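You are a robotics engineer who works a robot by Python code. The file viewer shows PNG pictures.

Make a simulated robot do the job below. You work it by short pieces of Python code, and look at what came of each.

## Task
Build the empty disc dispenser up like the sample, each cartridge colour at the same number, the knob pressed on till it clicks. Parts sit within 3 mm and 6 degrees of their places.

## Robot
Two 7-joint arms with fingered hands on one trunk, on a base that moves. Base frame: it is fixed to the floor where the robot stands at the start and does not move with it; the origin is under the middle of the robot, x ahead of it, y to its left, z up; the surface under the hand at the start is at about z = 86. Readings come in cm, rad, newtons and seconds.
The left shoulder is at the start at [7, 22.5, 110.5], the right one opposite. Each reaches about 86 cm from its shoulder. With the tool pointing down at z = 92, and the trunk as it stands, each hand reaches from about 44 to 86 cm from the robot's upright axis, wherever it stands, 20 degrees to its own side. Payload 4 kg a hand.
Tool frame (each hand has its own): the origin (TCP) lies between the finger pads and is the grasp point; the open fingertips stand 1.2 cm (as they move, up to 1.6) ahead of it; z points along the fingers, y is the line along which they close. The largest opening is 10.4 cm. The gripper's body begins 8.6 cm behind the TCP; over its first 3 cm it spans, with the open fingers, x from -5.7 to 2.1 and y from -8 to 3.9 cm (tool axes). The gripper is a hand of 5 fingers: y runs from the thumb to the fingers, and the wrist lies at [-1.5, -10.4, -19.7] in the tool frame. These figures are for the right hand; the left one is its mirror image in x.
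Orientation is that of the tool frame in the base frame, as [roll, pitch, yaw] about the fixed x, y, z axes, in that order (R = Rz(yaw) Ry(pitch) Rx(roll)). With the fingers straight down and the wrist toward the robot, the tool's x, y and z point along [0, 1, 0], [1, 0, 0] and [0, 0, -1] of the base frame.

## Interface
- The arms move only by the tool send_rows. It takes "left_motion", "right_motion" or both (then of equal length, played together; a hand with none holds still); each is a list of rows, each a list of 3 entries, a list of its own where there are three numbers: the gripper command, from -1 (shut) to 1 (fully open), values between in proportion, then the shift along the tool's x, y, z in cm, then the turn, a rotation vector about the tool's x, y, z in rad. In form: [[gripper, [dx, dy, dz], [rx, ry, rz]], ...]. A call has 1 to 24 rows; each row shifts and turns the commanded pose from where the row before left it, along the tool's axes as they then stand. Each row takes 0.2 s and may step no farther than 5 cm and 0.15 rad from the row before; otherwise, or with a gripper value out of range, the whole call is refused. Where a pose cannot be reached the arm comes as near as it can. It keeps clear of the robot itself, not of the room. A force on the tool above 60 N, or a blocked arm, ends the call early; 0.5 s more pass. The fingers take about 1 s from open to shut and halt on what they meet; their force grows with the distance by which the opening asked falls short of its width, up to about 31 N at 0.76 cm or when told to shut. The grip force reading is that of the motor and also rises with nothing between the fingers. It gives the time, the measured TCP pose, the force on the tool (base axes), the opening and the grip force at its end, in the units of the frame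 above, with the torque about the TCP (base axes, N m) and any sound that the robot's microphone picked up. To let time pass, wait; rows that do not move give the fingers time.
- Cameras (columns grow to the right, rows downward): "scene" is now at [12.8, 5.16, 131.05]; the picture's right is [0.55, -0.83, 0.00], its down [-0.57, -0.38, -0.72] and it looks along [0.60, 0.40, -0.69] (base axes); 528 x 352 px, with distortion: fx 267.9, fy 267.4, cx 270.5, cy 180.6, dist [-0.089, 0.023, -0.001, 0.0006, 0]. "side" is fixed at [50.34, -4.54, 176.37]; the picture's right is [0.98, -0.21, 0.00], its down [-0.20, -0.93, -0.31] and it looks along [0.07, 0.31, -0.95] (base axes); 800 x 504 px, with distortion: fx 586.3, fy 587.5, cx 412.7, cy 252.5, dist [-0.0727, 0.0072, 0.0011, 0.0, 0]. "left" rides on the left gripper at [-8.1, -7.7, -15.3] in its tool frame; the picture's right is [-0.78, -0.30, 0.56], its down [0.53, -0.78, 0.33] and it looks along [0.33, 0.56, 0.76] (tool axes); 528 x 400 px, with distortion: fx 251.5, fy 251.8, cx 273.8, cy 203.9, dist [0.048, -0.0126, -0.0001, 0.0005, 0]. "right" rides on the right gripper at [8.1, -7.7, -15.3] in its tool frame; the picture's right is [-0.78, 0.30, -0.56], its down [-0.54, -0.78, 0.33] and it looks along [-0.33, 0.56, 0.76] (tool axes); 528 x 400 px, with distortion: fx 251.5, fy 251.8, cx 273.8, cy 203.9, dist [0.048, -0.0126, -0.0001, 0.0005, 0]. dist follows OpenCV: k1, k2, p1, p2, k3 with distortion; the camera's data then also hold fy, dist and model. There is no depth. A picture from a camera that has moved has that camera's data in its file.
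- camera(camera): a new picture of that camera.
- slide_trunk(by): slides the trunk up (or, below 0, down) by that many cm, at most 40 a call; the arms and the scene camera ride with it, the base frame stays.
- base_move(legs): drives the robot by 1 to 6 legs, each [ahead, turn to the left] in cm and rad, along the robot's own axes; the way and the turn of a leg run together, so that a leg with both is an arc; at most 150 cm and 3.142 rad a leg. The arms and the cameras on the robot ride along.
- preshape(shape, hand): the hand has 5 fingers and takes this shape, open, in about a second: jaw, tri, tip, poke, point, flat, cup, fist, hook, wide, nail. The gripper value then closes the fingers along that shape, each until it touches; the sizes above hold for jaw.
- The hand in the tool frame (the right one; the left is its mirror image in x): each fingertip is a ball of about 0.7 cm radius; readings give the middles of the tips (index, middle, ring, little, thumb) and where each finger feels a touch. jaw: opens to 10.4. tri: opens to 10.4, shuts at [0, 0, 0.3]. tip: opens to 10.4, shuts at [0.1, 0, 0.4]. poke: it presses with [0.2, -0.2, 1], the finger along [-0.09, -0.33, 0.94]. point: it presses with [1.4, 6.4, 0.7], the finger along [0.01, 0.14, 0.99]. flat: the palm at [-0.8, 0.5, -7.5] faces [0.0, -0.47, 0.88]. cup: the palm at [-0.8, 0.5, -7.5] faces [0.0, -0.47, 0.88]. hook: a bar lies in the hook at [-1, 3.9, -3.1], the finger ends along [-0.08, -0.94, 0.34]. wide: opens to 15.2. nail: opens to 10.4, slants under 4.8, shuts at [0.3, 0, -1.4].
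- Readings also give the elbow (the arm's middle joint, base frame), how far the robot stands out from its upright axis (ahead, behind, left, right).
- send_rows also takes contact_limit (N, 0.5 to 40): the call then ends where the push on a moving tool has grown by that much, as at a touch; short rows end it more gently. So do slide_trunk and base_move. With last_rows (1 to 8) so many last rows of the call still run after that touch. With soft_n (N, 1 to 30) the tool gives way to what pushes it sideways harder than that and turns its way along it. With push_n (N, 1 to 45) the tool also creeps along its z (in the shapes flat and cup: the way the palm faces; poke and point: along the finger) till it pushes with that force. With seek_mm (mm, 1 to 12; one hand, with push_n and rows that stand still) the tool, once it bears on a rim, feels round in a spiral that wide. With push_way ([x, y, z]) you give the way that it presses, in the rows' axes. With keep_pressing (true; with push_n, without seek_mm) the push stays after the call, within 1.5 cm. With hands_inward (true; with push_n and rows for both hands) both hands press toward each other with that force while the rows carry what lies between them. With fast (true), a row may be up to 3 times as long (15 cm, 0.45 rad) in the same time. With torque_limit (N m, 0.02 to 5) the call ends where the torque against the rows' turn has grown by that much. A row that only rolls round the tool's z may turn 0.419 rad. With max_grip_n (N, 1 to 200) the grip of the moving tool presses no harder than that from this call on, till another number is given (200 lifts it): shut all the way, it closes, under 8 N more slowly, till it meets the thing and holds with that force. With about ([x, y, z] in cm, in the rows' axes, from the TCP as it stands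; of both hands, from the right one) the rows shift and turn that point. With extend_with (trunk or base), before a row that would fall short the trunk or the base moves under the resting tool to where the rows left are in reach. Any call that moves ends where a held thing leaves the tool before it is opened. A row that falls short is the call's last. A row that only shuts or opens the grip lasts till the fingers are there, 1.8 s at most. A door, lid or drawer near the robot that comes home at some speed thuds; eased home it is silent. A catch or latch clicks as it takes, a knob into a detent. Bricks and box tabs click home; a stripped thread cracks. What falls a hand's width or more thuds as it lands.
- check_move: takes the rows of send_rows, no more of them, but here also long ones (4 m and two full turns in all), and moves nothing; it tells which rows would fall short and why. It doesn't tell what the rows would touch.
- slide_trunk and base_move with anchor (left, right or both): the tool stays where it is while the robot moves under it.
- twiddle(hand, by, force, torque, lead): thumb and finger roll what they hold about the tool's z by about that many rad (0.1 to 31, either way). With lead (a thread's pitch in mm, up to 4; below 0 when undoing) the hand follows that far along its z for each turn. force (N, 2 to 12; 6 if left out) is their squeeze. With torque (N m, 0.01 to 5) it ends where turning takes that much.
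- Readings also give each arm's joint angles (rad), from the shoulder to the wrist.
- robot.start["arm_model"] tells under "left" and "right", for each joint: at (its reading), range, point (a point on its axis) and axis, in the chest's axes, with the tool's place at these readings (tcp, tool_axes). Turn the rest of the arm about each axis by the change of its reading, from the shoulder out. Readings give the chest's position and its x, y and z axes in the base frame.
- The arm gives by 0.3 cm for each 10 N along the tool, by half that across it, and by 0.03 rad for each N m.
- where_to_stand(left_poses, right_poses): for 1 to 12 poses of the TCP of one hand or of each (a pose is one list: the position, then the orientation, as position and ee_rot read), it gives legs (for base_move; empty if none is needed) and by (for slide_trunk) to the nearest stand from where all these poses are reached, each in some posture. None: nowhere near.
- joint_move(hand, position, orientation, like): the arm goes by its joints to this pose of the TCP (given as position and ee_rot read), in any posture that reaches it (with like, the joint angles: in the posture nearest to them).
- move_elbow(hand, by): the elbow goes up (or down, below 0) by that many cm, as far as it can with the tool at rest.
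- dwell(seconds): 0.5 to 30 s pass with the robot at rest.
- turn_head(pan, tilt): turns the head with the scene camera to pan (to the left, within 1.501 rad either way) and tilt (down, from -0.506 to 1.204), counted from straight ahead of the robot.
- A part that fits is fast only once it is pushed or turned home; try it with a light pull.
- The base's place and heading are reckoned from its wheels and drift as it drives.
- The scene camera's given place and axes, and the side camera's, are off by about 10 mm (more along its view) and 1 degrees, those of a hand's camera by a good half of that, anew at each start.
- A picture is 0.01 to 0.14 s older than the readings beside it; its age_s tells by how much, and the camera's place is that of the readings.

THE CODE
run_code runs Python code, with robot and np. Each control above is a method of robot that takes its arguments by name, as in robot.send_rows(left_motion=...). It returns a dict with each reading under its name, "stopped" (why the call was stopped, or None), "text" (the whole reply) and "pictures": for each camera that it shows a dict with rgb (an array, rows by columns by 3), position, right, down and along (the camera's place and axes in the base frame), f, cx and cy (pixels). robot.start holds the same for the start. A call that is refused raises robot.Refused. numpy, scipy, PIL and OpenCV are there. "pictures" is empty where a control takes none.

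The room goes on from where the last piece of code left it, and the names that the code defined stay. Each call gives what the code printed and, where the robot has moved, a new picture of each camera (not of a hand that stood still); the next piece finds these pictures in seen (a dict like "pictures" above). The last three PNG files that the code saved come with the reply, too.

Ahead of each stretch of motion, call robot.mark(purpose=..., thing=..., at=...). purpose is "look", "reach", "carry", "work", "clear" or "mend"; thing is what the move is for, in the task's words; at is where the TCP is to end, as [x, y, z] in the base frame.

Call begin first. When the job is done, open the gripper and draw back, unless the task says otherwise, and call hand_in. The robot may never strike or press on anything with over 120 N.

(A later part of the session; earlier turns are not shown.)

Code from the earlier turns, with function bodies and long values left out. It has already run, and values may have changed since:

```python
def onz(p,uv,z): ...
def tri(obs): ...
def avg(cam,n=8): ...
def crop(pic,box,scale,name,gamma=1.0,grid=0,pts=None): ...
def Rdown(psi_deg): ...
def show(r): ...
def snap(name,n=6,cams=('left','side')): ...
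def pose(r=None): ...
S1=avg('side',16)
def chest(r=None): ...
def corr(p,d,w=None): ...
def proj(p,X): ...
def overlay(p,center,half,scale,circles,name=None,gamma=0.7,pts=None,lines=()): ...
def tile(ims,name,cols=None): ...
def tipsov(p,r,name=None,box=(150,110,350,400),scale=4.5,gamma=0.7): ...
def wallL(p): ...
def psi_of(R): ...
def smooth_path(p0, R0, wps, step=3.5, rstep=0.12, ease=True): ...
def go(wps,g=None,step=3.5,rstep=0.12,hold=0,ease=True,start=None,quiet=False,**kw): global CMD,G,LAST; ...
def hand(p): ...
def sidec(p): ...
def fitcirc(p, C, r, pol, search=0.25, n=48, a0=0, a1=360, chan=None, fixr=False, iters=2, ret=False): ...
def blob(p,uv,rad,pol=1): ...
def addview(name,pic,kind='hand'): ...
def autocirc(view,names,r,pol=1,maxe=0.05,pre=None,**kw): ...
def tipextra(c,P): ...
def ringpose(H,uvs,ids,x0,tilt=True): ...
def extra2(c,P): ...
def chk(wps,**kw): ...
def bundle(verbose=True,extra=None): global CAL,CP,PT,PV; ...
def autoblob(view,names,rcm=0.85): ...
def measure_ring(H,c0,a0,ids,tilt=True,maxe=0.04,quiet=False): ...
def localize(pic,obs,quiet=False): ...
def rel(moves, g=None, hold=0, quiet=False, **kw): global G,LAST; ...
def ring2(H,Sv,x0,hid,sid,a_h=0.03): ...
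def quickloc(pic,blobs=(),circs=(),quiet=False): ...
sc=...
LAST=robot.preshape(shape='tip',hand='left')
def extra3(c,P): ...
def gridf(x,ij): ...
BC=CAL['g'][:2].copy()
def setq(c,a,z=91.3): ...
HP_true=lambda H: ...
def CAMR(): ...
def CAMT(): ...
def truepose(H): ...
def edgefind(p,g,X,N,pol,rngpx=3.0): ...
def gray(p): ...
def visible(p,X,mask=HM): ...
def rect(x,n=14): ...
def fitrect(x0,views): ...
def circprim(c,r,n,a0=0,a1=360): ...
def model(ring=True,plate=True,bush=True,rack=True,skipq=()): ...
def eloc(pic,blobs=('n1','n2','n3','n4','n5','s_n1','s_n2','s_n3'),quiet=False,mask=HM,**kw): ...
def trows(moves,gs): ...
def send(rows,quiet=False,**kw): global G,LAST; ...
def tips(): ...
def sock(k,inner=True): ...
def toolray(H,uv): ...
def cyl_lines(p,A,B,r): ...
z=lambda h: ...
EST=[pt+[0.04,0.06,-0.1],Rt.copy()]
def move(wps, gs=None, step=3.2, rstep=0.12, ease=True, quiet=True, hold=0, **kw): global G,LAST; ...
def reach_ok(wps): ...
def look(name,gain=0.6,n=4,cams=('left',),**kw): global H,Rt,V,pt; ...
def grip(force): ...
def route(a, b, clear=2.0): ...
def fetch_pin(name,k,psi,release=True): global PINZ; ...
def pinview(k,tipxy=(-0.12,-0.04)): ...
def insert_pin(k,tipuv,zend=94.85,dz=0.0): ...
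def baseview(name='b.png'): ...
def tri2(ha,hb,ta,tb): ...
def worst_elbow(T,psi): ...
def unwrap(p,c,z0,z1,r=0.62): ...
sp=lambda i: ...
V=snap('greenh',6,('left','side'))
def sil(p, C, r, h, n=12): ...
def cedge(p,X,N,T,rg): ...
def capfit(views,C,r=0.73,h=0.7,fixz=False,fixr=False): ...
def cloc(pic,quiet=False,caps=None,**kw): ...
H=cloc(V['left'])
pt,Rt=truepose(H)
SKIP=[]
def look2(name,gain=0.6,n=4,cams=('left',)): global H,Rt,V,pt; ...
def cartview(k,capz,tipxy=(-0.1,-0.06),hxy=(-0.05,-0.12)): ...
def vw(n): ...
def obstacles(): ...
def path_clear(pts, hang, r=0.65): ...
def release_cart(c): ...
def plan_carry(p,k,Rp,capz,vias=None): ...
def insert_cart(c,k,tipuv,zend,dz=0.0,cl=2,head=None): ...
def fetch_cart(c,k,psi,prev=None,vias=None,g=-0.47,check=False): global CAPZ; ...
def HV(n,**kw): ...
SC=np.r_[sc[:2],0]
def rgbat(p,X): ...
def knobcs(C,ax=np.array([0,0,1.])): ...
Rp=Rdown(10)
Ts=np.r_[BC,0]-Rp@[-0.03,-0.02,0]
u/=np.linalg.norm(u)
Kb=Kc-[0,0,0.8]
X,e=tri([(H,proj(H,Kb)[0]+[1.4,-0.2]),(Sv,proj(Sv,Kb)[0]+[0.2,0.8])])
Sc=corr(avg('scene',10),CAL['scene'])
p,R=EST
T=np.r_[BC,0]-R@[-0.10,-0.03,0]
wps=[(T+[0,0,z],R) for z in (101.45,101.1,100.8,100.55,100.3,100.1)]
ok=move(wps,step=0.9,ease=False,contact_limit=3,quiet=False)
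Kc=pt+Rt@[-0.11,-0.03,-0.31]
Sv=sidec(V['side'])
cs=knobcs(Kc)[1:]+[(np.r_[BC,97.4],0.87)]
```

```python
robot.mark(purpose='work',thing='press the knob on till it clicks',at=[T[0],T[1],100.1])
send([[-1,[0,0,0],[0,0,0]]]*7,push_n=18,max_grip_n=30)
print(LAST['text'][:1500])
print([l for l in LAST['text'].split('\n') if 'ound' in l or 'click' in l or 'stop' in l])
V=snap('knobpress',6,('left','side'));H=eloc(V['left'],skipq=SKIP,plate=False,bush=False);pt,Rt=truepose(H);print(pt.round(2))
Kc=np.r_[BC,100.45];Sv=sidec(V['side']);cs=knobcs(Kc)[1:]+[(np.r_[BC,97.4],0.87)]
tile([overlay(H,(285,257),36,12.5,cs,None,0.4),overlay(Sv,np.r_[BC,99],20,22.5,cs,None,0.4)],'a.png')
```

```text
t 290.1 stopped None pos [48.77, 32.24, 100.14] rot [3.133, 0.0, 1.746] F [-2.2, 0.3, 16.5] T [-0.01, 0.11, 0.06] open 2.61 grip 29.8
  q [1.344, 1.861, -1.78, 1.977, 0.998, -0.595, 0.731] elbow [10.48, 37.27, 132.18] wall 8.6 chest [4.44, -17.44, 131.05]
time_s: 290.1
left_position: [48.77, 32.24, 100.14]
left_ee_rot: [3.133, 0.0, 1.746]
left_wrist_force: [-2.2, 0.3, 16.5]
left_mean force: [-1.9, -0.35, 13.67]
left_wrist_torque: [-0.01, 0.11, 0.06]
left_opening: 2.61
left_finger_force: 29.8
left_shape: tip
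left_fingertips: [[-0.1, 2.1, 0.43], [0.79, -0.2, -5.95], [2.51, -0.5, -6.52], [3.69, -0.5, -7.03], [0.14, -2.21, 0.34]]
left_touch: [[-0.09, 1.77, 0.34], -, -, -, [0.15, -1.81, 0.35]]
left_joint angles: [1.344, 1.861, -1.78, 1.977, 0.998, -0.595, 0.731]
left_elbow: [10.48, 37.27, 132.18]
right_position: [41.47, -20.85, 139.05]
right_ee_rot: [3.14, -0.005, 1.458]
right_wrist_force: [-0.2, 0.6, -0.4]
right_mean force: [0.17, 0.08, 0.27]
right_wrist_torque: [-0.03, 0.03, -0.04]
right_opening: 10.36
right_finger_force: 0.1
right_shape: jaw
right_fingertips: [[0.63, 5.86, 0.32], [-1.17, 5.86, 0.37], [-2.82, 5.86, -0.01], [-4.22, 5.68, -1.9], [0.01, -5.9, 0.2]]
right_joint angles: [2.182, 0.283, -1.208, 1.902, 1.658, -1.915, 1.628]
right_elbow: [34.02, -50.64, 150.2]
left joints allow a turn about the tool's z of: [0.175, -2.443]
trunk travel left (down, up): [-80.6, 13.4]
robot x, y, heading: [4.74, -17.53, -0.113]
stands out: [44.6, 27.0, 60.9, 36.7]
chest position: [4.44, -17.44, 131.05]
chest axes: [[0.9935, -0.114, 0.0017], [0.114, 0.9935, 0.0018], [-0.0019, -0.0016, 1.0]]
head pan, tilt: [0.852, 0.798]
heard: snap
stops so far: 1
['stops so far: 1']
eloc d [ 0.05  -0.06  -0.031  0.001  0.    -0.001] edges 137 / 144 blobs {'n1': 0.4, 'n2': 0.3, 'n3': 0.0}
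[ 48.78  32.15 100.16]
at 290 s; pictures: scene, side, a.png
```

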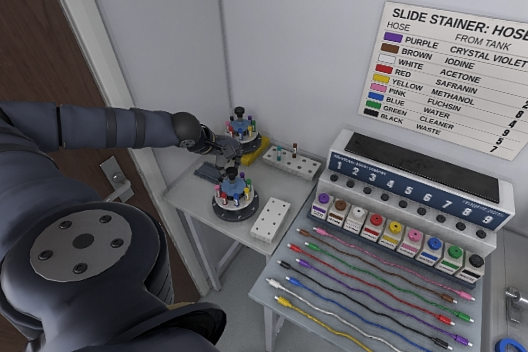

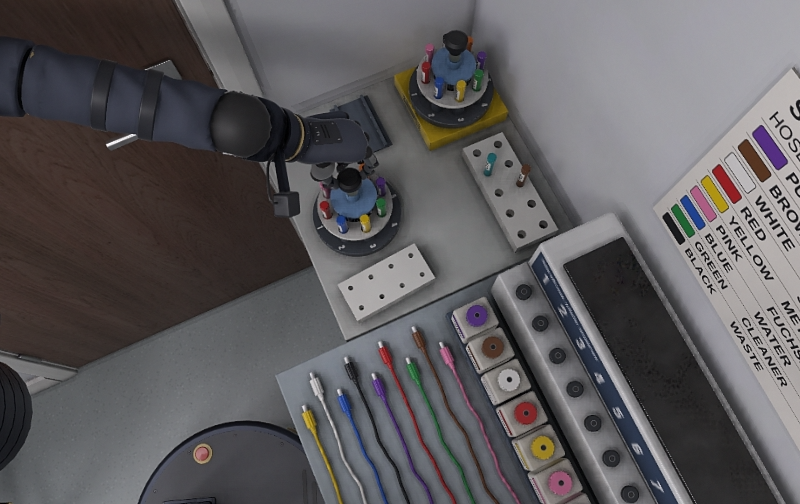

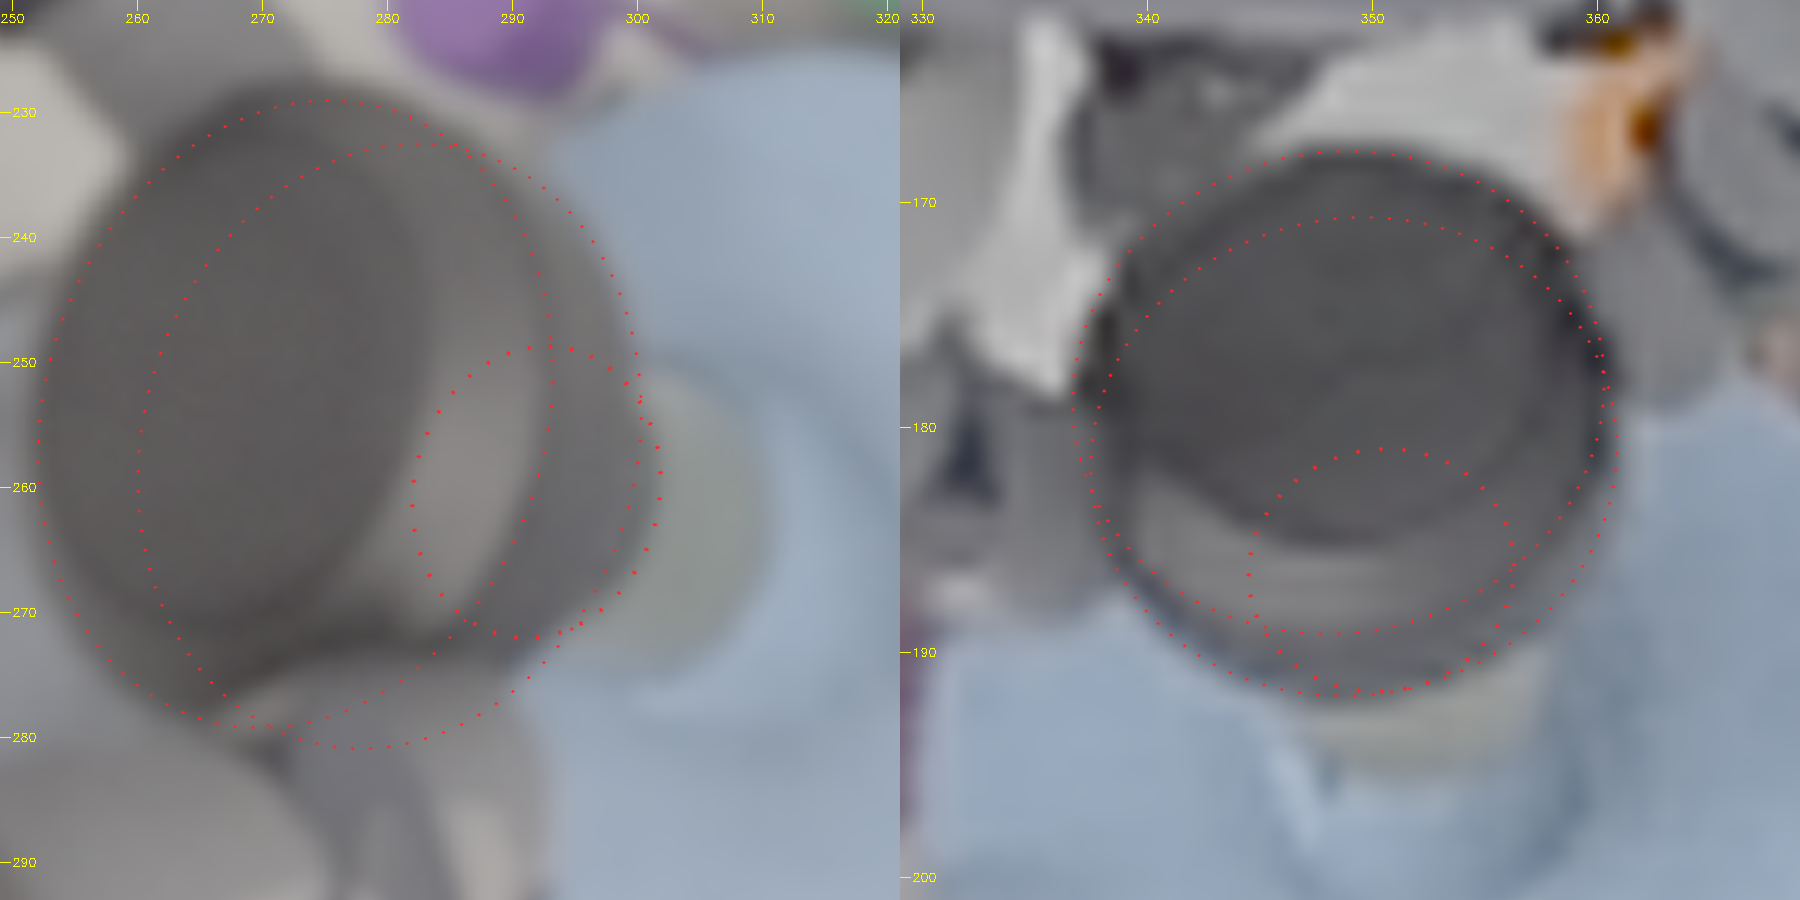

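```python
for i in range(3):
    r=robot.camera(camera='left');print({k:r.get(k) for k in ('time_s','left_position','left_wrist_force')})
print(r['text'][:400])
```

```text
{'time_s': None, 'left_position': None, 'left_wrist_force': None}
{'time_s': None, 'left_position': None, 'left_wrist_force': None}
{'time_s': None, 'left_position': None, 'left_wrist_force': None}
taken
at 290 s; pictures: none, as the robot has not moved
```

```python
LAST=robot.dwell(seconds=0.5);show(LAST);print(LAST.get('left_mean force'),LAST.get('heard'))
```

```text
t 290.7 stopped None pos [48.77, 32.23, 100.14] rot [3.133, 0.0, 1.746] F [-3.4, -0.9, 17.8] T [-0.01, 0.08, 0.1] open 2.61 grip 30.5
  q [1.344, 1.861, -1.78, 1.977, 0.998, -0.595, 0.731] elbow [10.48, 37.27, 132.18] wall 8.6 chest [4.45, -17.44, 131.05]
[-1.77, 0.01, 17.33] None
at 291 s; pictures: scene, side
```

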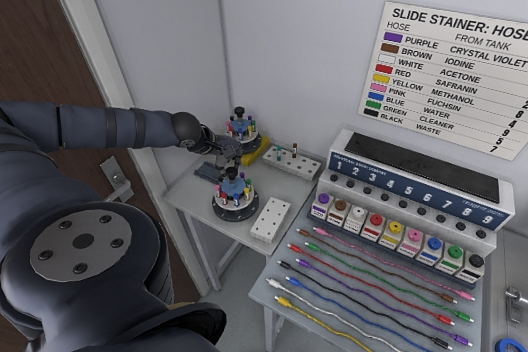

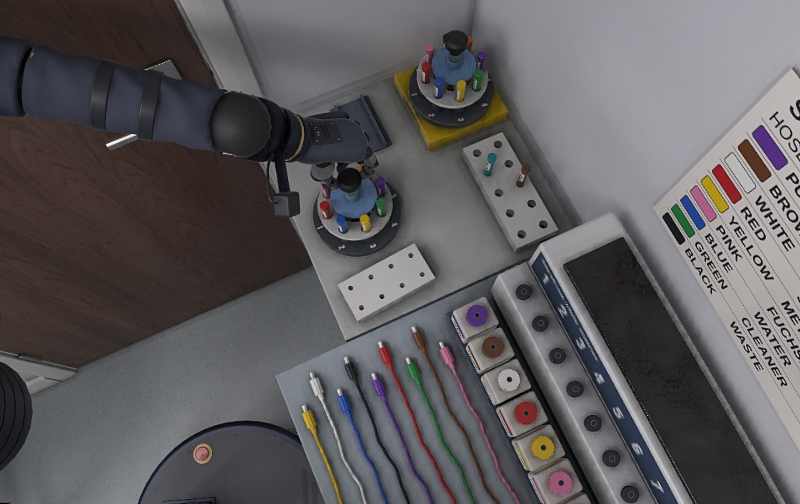

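```python
robot.mark(purpose='work',thing='light pull on the knob',at=[T[0],T[1],100.25])
send([[-1,[0,0,-0.3],[0,0,0]],[-1,[0,0,-0.28],[0,0,0]]]+[[-1,[0,0,0],[0,0,0]]]*3);F=LAST['left_mean force'];print(F,LAST.get('heard'))
if F[2]>-1.8:
    d=min(0.25,0.034*(F[2]+2.8))
    send([[-1,[0,0,-d],[0,0,0]]]+[[-1,[0,0,0],[0,0,0]]]*3);print(d,LAST['left_mean force'],LAST.get('heard'))
V=snap('knobpull',6,('left','side'));H=eloc(V['left'],skipq=SKIP,plate=False,bush=False);pt,Rt=truepose(H);print(pt.round(2))
Kc=np.r_[BC,100.45];Sv=sidec(V['side']);cs=knobcs(Kc)[1:]+[(np.r_[BC,97.4],0.87)]
tile([overlay(H,(285,257),36,12.5,cs,None,0.4),overlay(Sv,np.r_[BC,99],20,22.5,cs,None,0.4)],'a.png')
```

```text
t 291.7 stopped None pos [48.8, 32.24, 100.19] rot [3.139, -0.001, 1.747] F [-0.7, 1.7, 8.3] T [-0.01, 0.03, 0.03] open 2.6 grip 29.7
  q [1.34, 1.862, -1.772, 1.983, 1.004, -0.604, 0.73] elbow [10.48, 37.27, 132.18] wall 8.6 chest [4.46, -17.36, 131.06]
[-1.28, 0.49, 8.63] None
t 292.6 stopped None pos [48.82, 32.37, 100.23] rot [3.141, -0.001, 1.747] F [-0.3, 0.1, 4.2] T [-0.02, 0.06, 0.07] open 2.6 grip 30.1
  q [1.34, 1.864, -1.768, 1.984, 1.009, -0.606, 0.724] elbow [10.19, 36.98, 132.5] wall 8.8 chest [4.71, -17.27, 131.06]
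0.25 [-1.06, -0.66, 4.44] None
eloc d [ 0.028 -0.028 -0.005 -0.001 -0.    -0.   ] edges 137 / 144 blobs {'n1': 0.5, 'n2': 0.3, 'n3': 0.1}
[ 48.8   32.18 100.22]
at 293 s; pictures: scene, side, a.png
```

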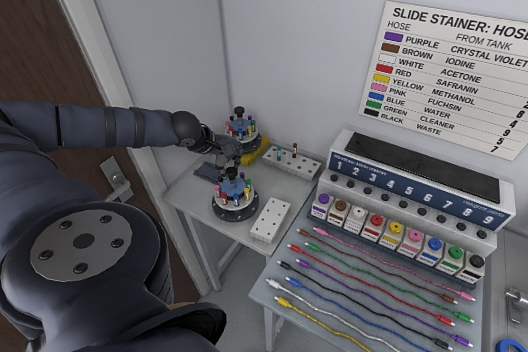

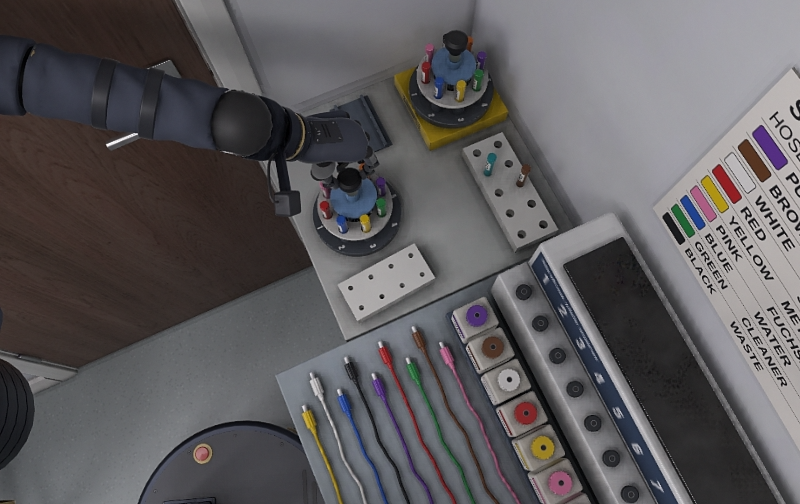

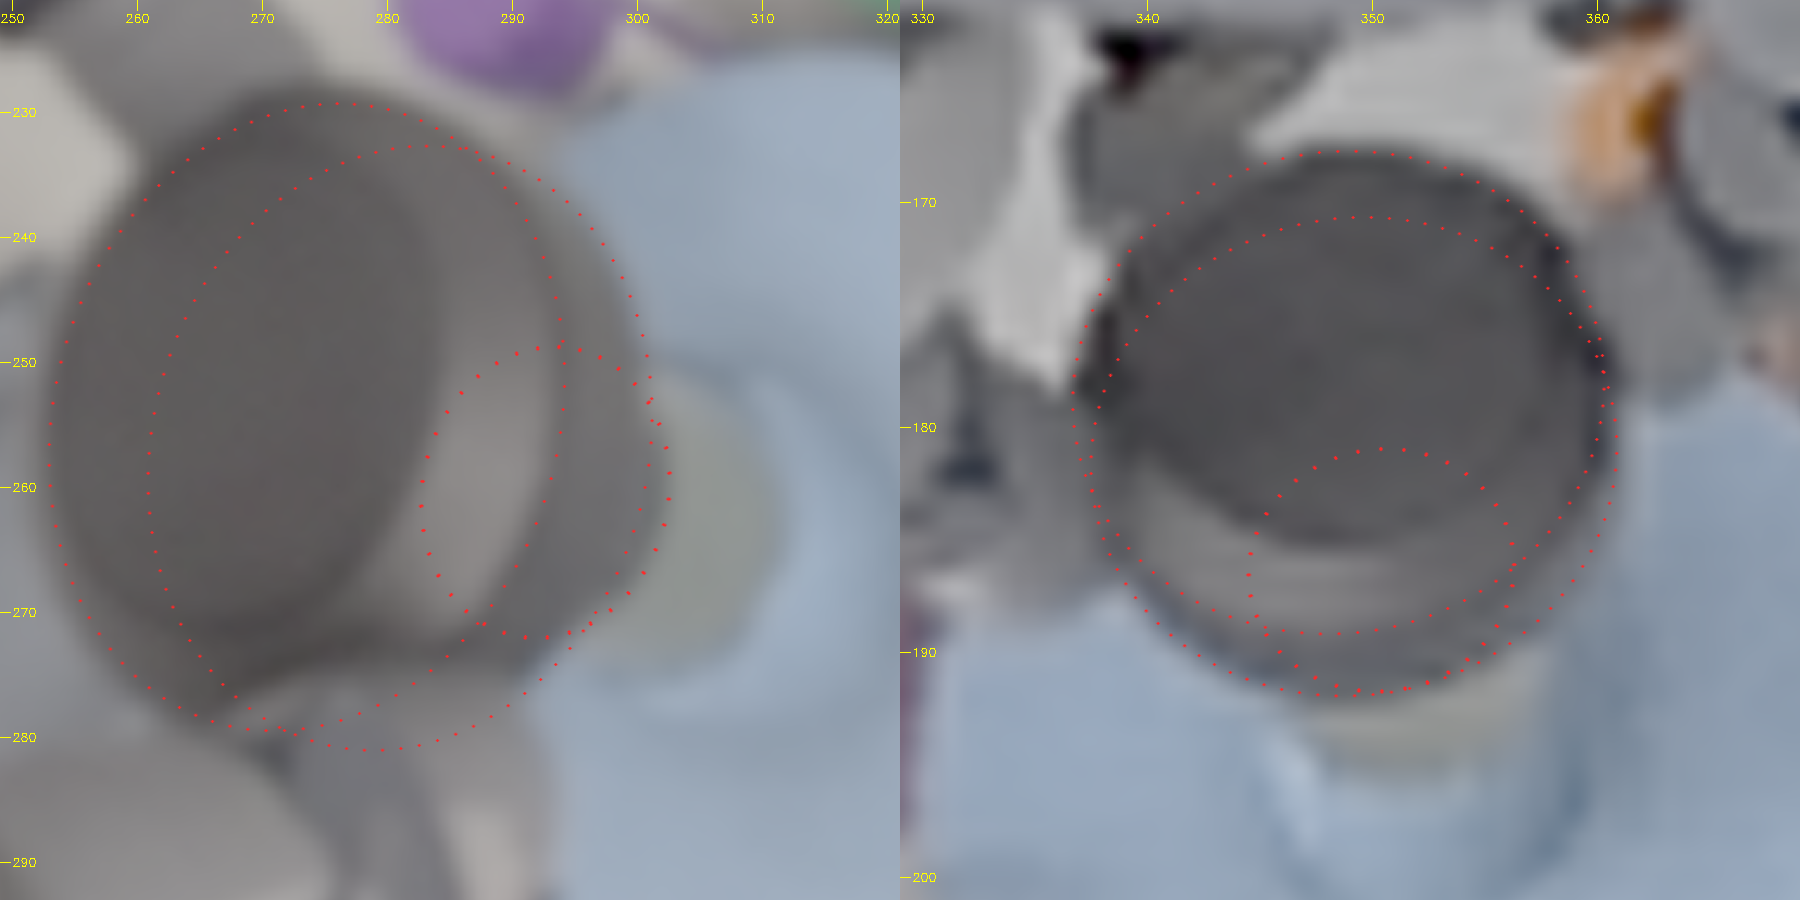

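```python
send([[-1,[0,0,-0.22],[0,0,0]],[-1,[0,0,-0.21],[0,0,0]]]+[[-1,[0,0,0],[0,0,0]]]*3);print(LAST['left_mean force'],LAST.get('heard'))
V=snap('knobpull',6,('left','side'));H=eloc(V['left'],skipq=SKIP,plate=False,bush=False);pt,Rt=truepose(H);print(pt.round(2))
Kc=np.r_[BC,100.45];Sv=sidec(V['side']);cs=knobcs(Kc)[1:]+[(np.r_[BC,97.4],0.87)]
tile([overlay(H,(285,257),36,12.5,cs,None,0.4),overlay(Sv,np.r_[BC,99],20,22.5,cs,None,0.4)],'a.png')
```

```text
t 293.7 stopped None pos [48.79, 32.27, 100.21] rot [-3.141, 0.003, 1.743] F [-0.4, -1.1, -4.8] T [0.01, 0.0, 0.05] open 2.55 grip 30.0
  q [1.339, 1.868, -1.763, 1.986, 1.016, -0.609, 0.719] elbow [10.45, 37.05, 132.41] wall 8.8 chest [4.64, -17.19, 130.98]
[-0.61, -1.46, -4.26] None
eloc d [ 0.059  0.006 -0.036 -0.     0.001  0.001] edges 137 / 144 blobs {'n1': 0.5, 'n2': 0.3, 'n3': 0.1}
[ 48.81  32.19 100.3 ]
at 294 s; pictures: scene, side, a.png
```

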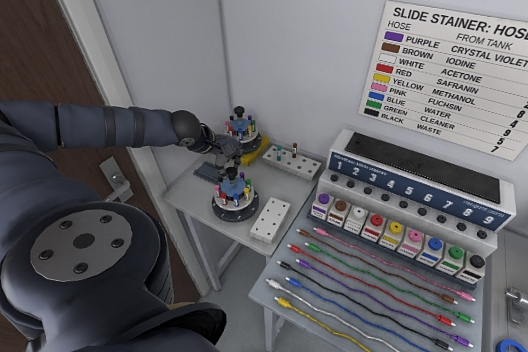

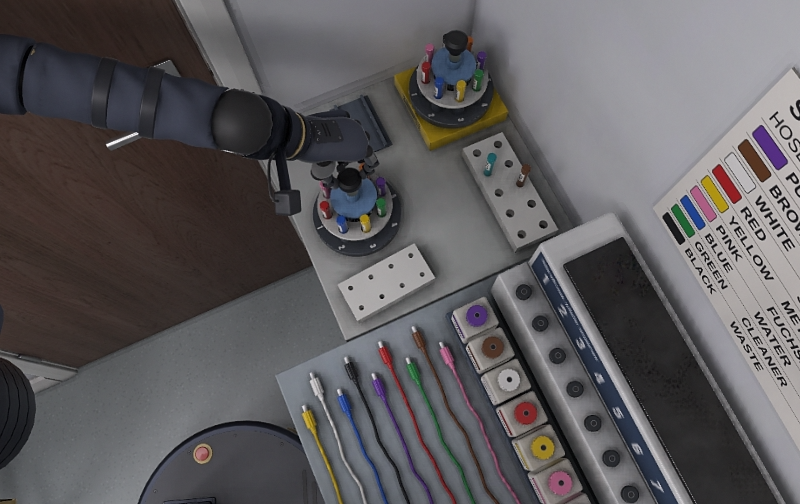

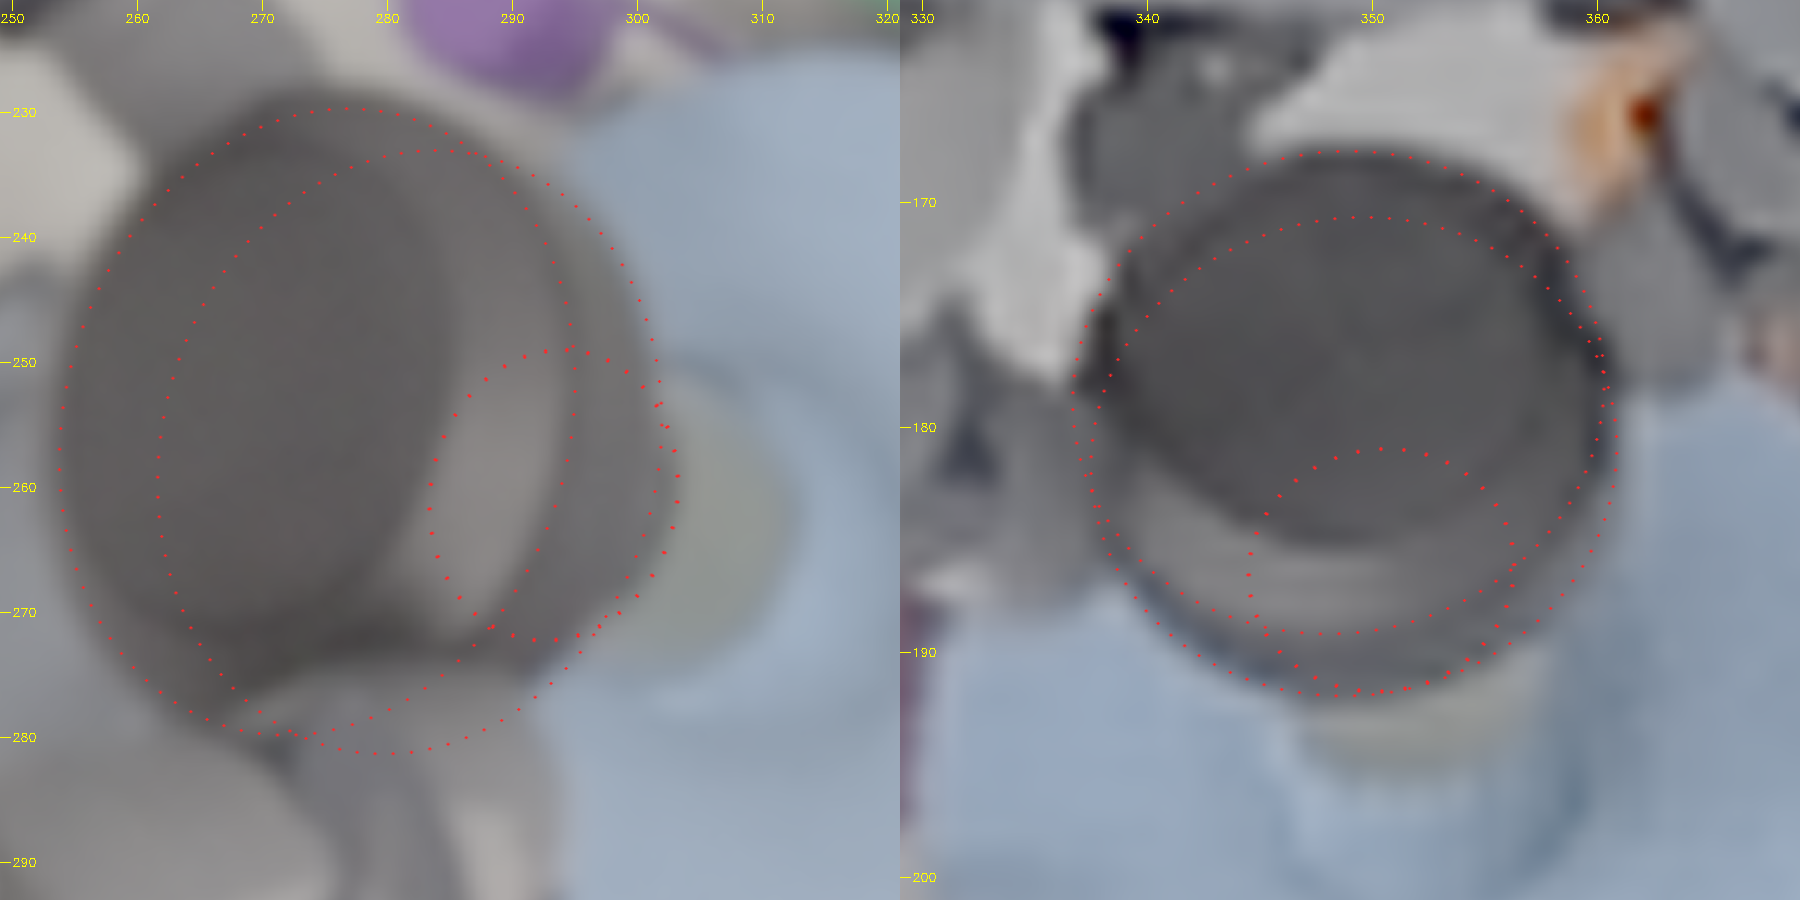

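```python
for Tt in ([48.7,32.1,107],[52,33,110],[54,34,112],[55,36,112],[50,30,112],[52,30,114]):
    print(Tt,worst_elbow(Tt,10))
```

```text
[48.7, 32.1, 107] [(11.3, [1.2, -0.4, 0.8]), (9.1, [1.2, -0.7, 0.7]), (8.5, [1.2, -0.8, 0.6]), (8.6, [1.2, -1.0, 0.5])]
[52, 33, 110] [(9.8, [1.4, -0.7, 0.6]), (8.9, [1.3, -0.8, 0.5]), (8.7, [1.3, -0.9, 0.5]), (8.9, [1.2, -1.1, 0.4])]
[54, 34, 112] [(9.5, [1.4, -0.8, 0.5]), (9.0, [1.4, -0.9, 0.5]), (9.0, [1.3, -1.0, 0.4]), (9.1, [1.3, -1.1, 0.4])]
[55, 36, 112] [(9.5, [1.5, -0.8, 0.4]), (9.2, [1.4, -0.9, 0.4]), (9.1, [1.4, -1.0, 0.4]), (9.3, [1.3, -1.1, 0.3])]
[50, 30, 112] [(9.8, [1.3, -0.7, 0.7]), (8.7, [1.3, -0.9, 0.6]), (8.5, [1.2, -1.1, 0.6]), (8.9, [1.2, -1.2, 0.5])]
[52, 30, 114] [(9.3, [1.4, -0.9, 0.6]), (8.8, [1.3, -1.0, 0.6]), (8.8, [1.3, -1.1, 0.5]), (9.1, [1.2, -1.2, 0.5])]
at 294 s; pictures: none, as the robot has not moved
```

```python
robot.mark(purpose='clear',thing='knob',at=[53.5,34.5,114])
send([[-1,[0,0,0.2],[0,0,0]],[-0.25,[0,0,0],[0,0,0]],[-0.1,[0,0,0],[0,0,0]],[0.0,[0,0,0],[0,0,0]]]);print(LAST.get('left_touch'),LAST.get('heard'))
if not LAST['stopped']:
    EST[0],EST[1]=pose();p,R=EST;Rp=Rdown(10)
    wps=[(p+[0,0,1.2],R),(p+[0,0,4],R),(np.array([53.5,34.5,114]),Rp)]
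    if reach_ok(wps):ok=move(wps,[0.1,0.4,1.0],quiet=False);print(LAST.get('heard'))
V=snap('final',8,('left','side','scene'));H=eloc(V['left'],skipq=SKIP,plate=False,bush=False);Sv=sidec(V['side']);Sc=corr(V['scene'],CAL['scene'])
def stack(C,a0,dz):
    cs=[(np.r_[C+4.6*np.array([np.cos(np.radians(a0+45*k)),np.sin(np.radians(a0+45*k))]),95.25+dz],0.7) for k in range(8)]
    return cs+[(np.r_[C,94.15+dz],3.6),(np.r_[C,100.1+dz],1.7),(np.r_[C,91.3+dz],6.1)]
tile([overlay(Sv,np.r_[BC,94],55,8.5,stack(BC,CAL['g'][2],0),None,0.6),overlay(Sv,SC+[0,0,97],55,8.5,stack(sc[:2],sc[2],3.04),None,0.6)],'a.png')
tile([overlay(H,np.r_[BC,94],75,6,stack(BC,CAL['g'][2],0),None,0.6),overlay(Sc,np.r_[BC,94],32,14,stack(BC,CAL['g'][2],0),None,0.6)],'b.png')
```

```text
t 295.7 stopped None pos [48.78, 32.37, 100.41] rot [3.141, 0.001, 1.742] F [-0.3, -0.2, -0.1] T [0.0, -0.03, 0.02] open 5.08 grip 0.0
  q [1.337, 1.868, -1.761, 1.984, 1.019, -0.609, 0.714] elbow [10.45, 37.05, 132.41] wall 8.8 chest [4.6, -17.21, 130.99]
None None
t 297.5 stopped None pos [53.7, 34.62, 114.04] rot [3.141, 0.003, 1.742] F [-0.4, -0.1, 0.5] T [-0.02, 0.02, 0.03] open 9.71 grip 0.1
  q [1.463, 1.808, -1.41, 1.852, 1.377, -1.011, 0.396] elbow [12.19, 37.18, 132.22] wall 9.1 chest [4.55, -17.29, 131.23]
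None
eloc d [ 0.145 -0.036  0.017 -0.001  0.003 -0.001] edges 123 / 130 blobs {'n2': 0.7, 's_n3': 0.3}
at 308 s; pictures: scene, left, side, a.png, b.png
```

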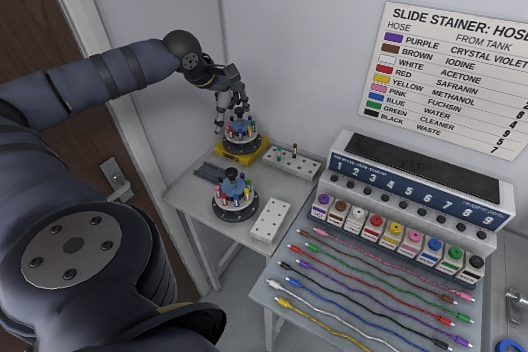

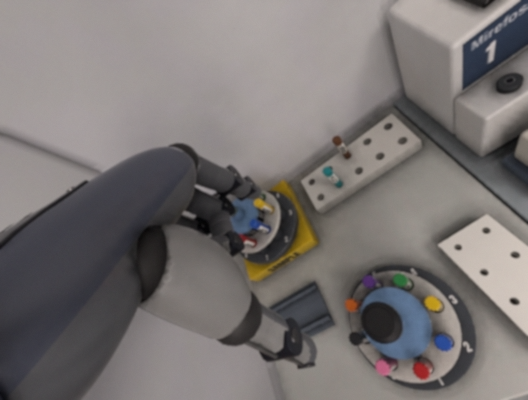

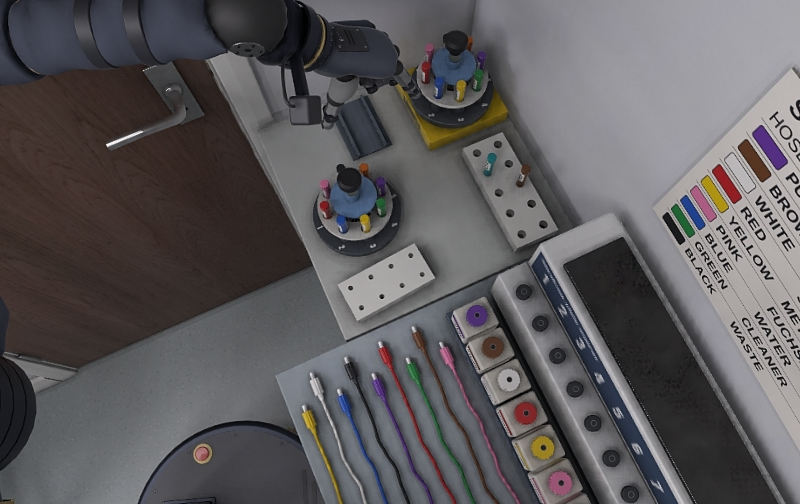

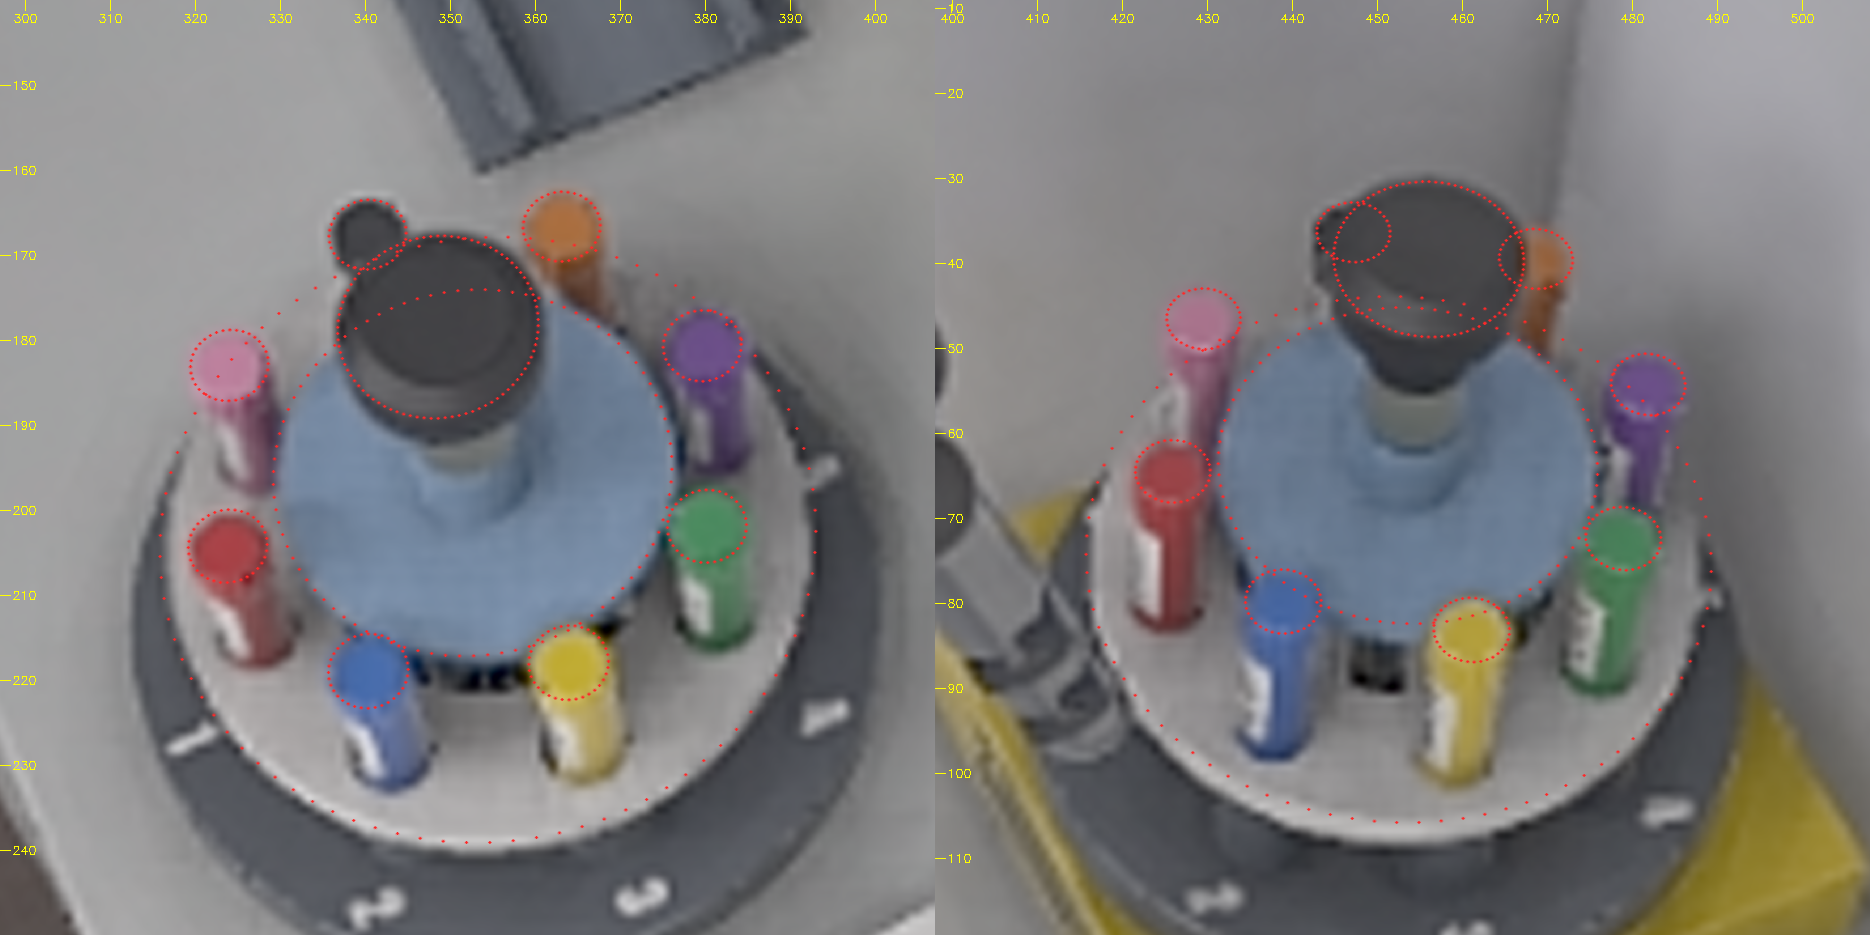

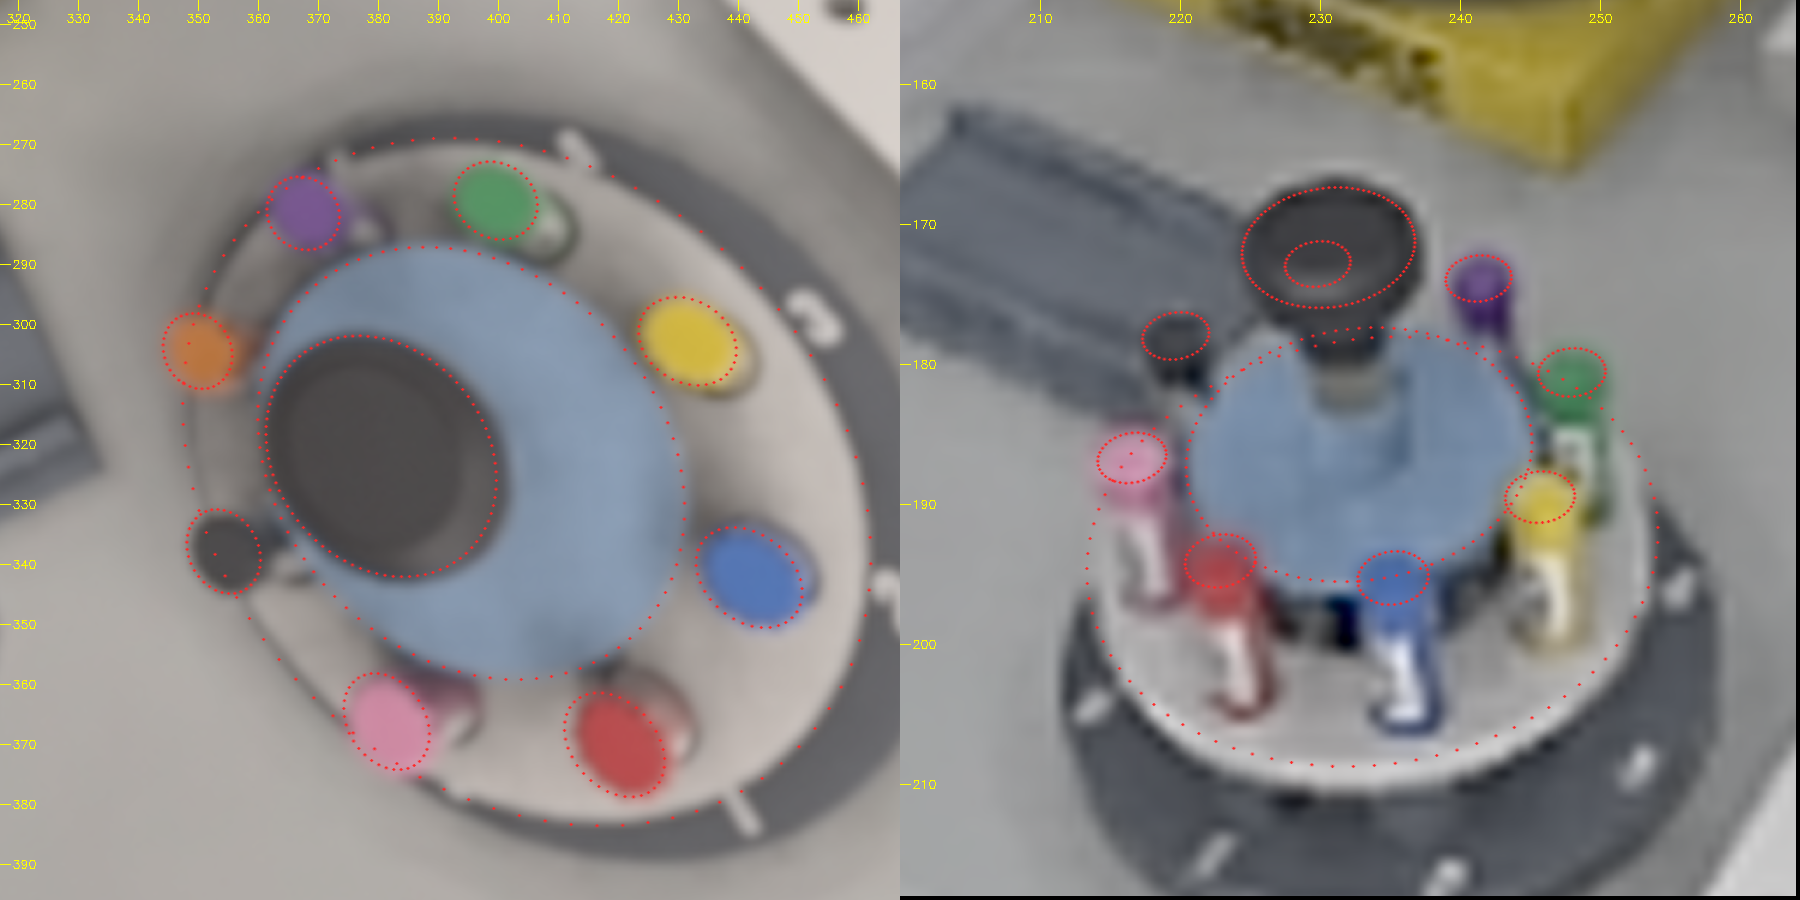

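```python
S2=avg('side',6);d=np.abs(S2['rgb']-V['side']['rgb']).mean(2);print('change near dispenser',d[150:260,300:410].max().round(1))
tile([crop(S1,(250,0,800,504),1.7,None,0.8),crop(S2,(250,0,800,504),1.7,None,0.8)],'a.png')
```

```text
change near dispenser 1.6
at 312 s; pictures: a.png
```

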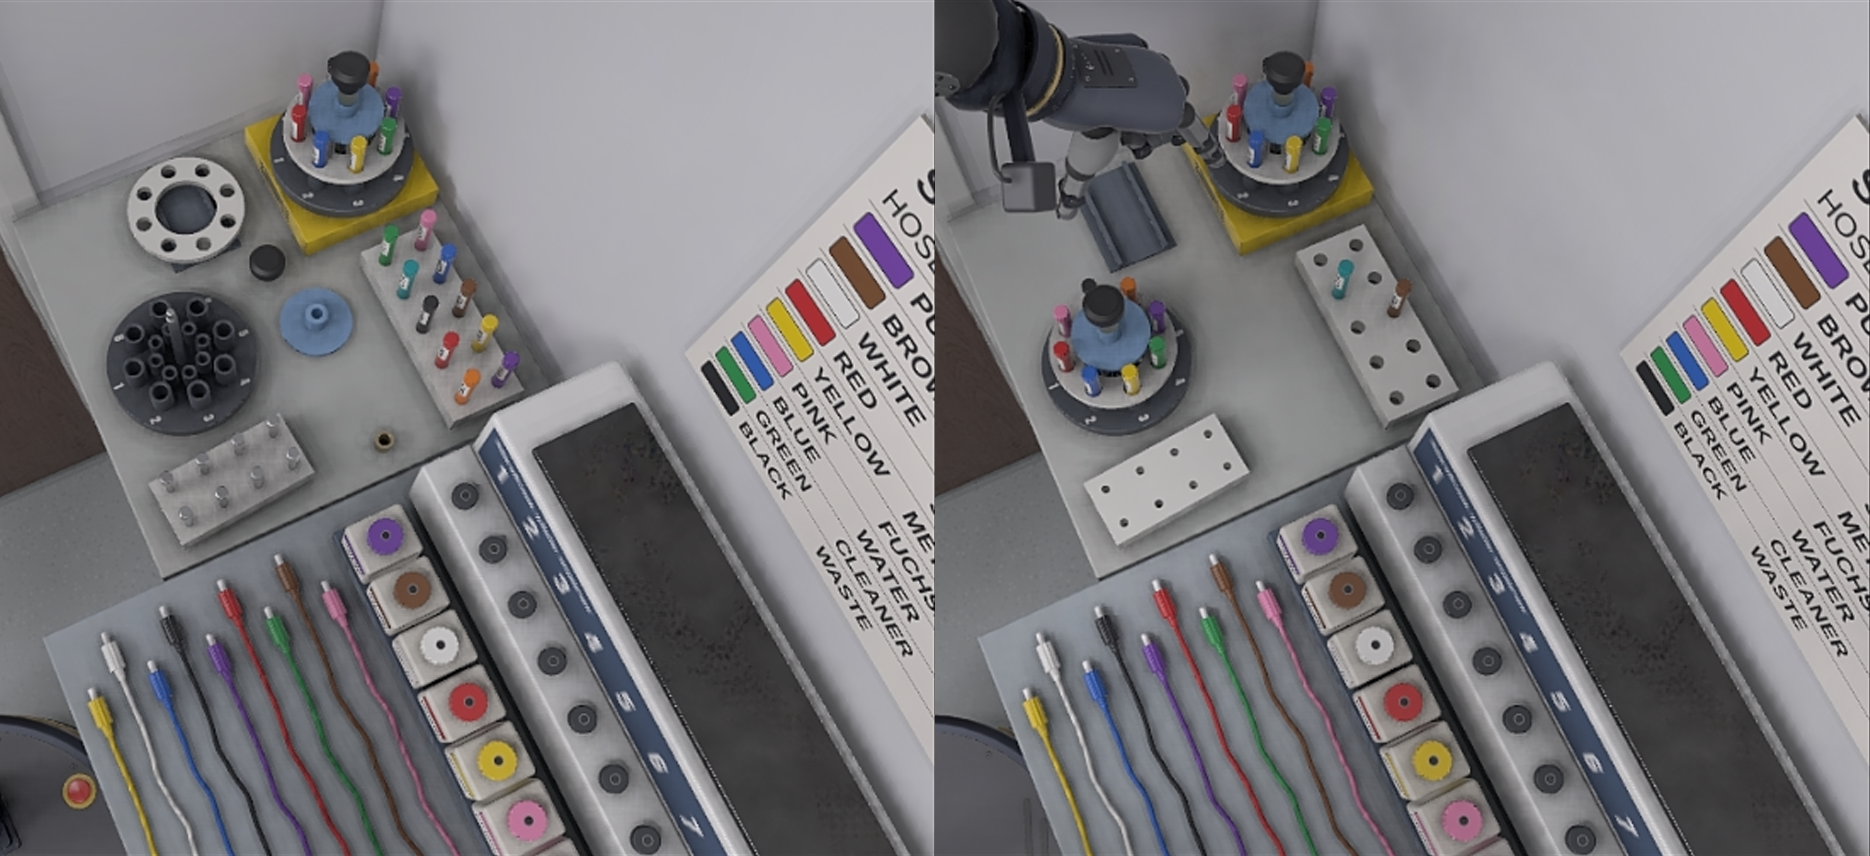

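Request:
hand_in()

```text
Handed in.
```

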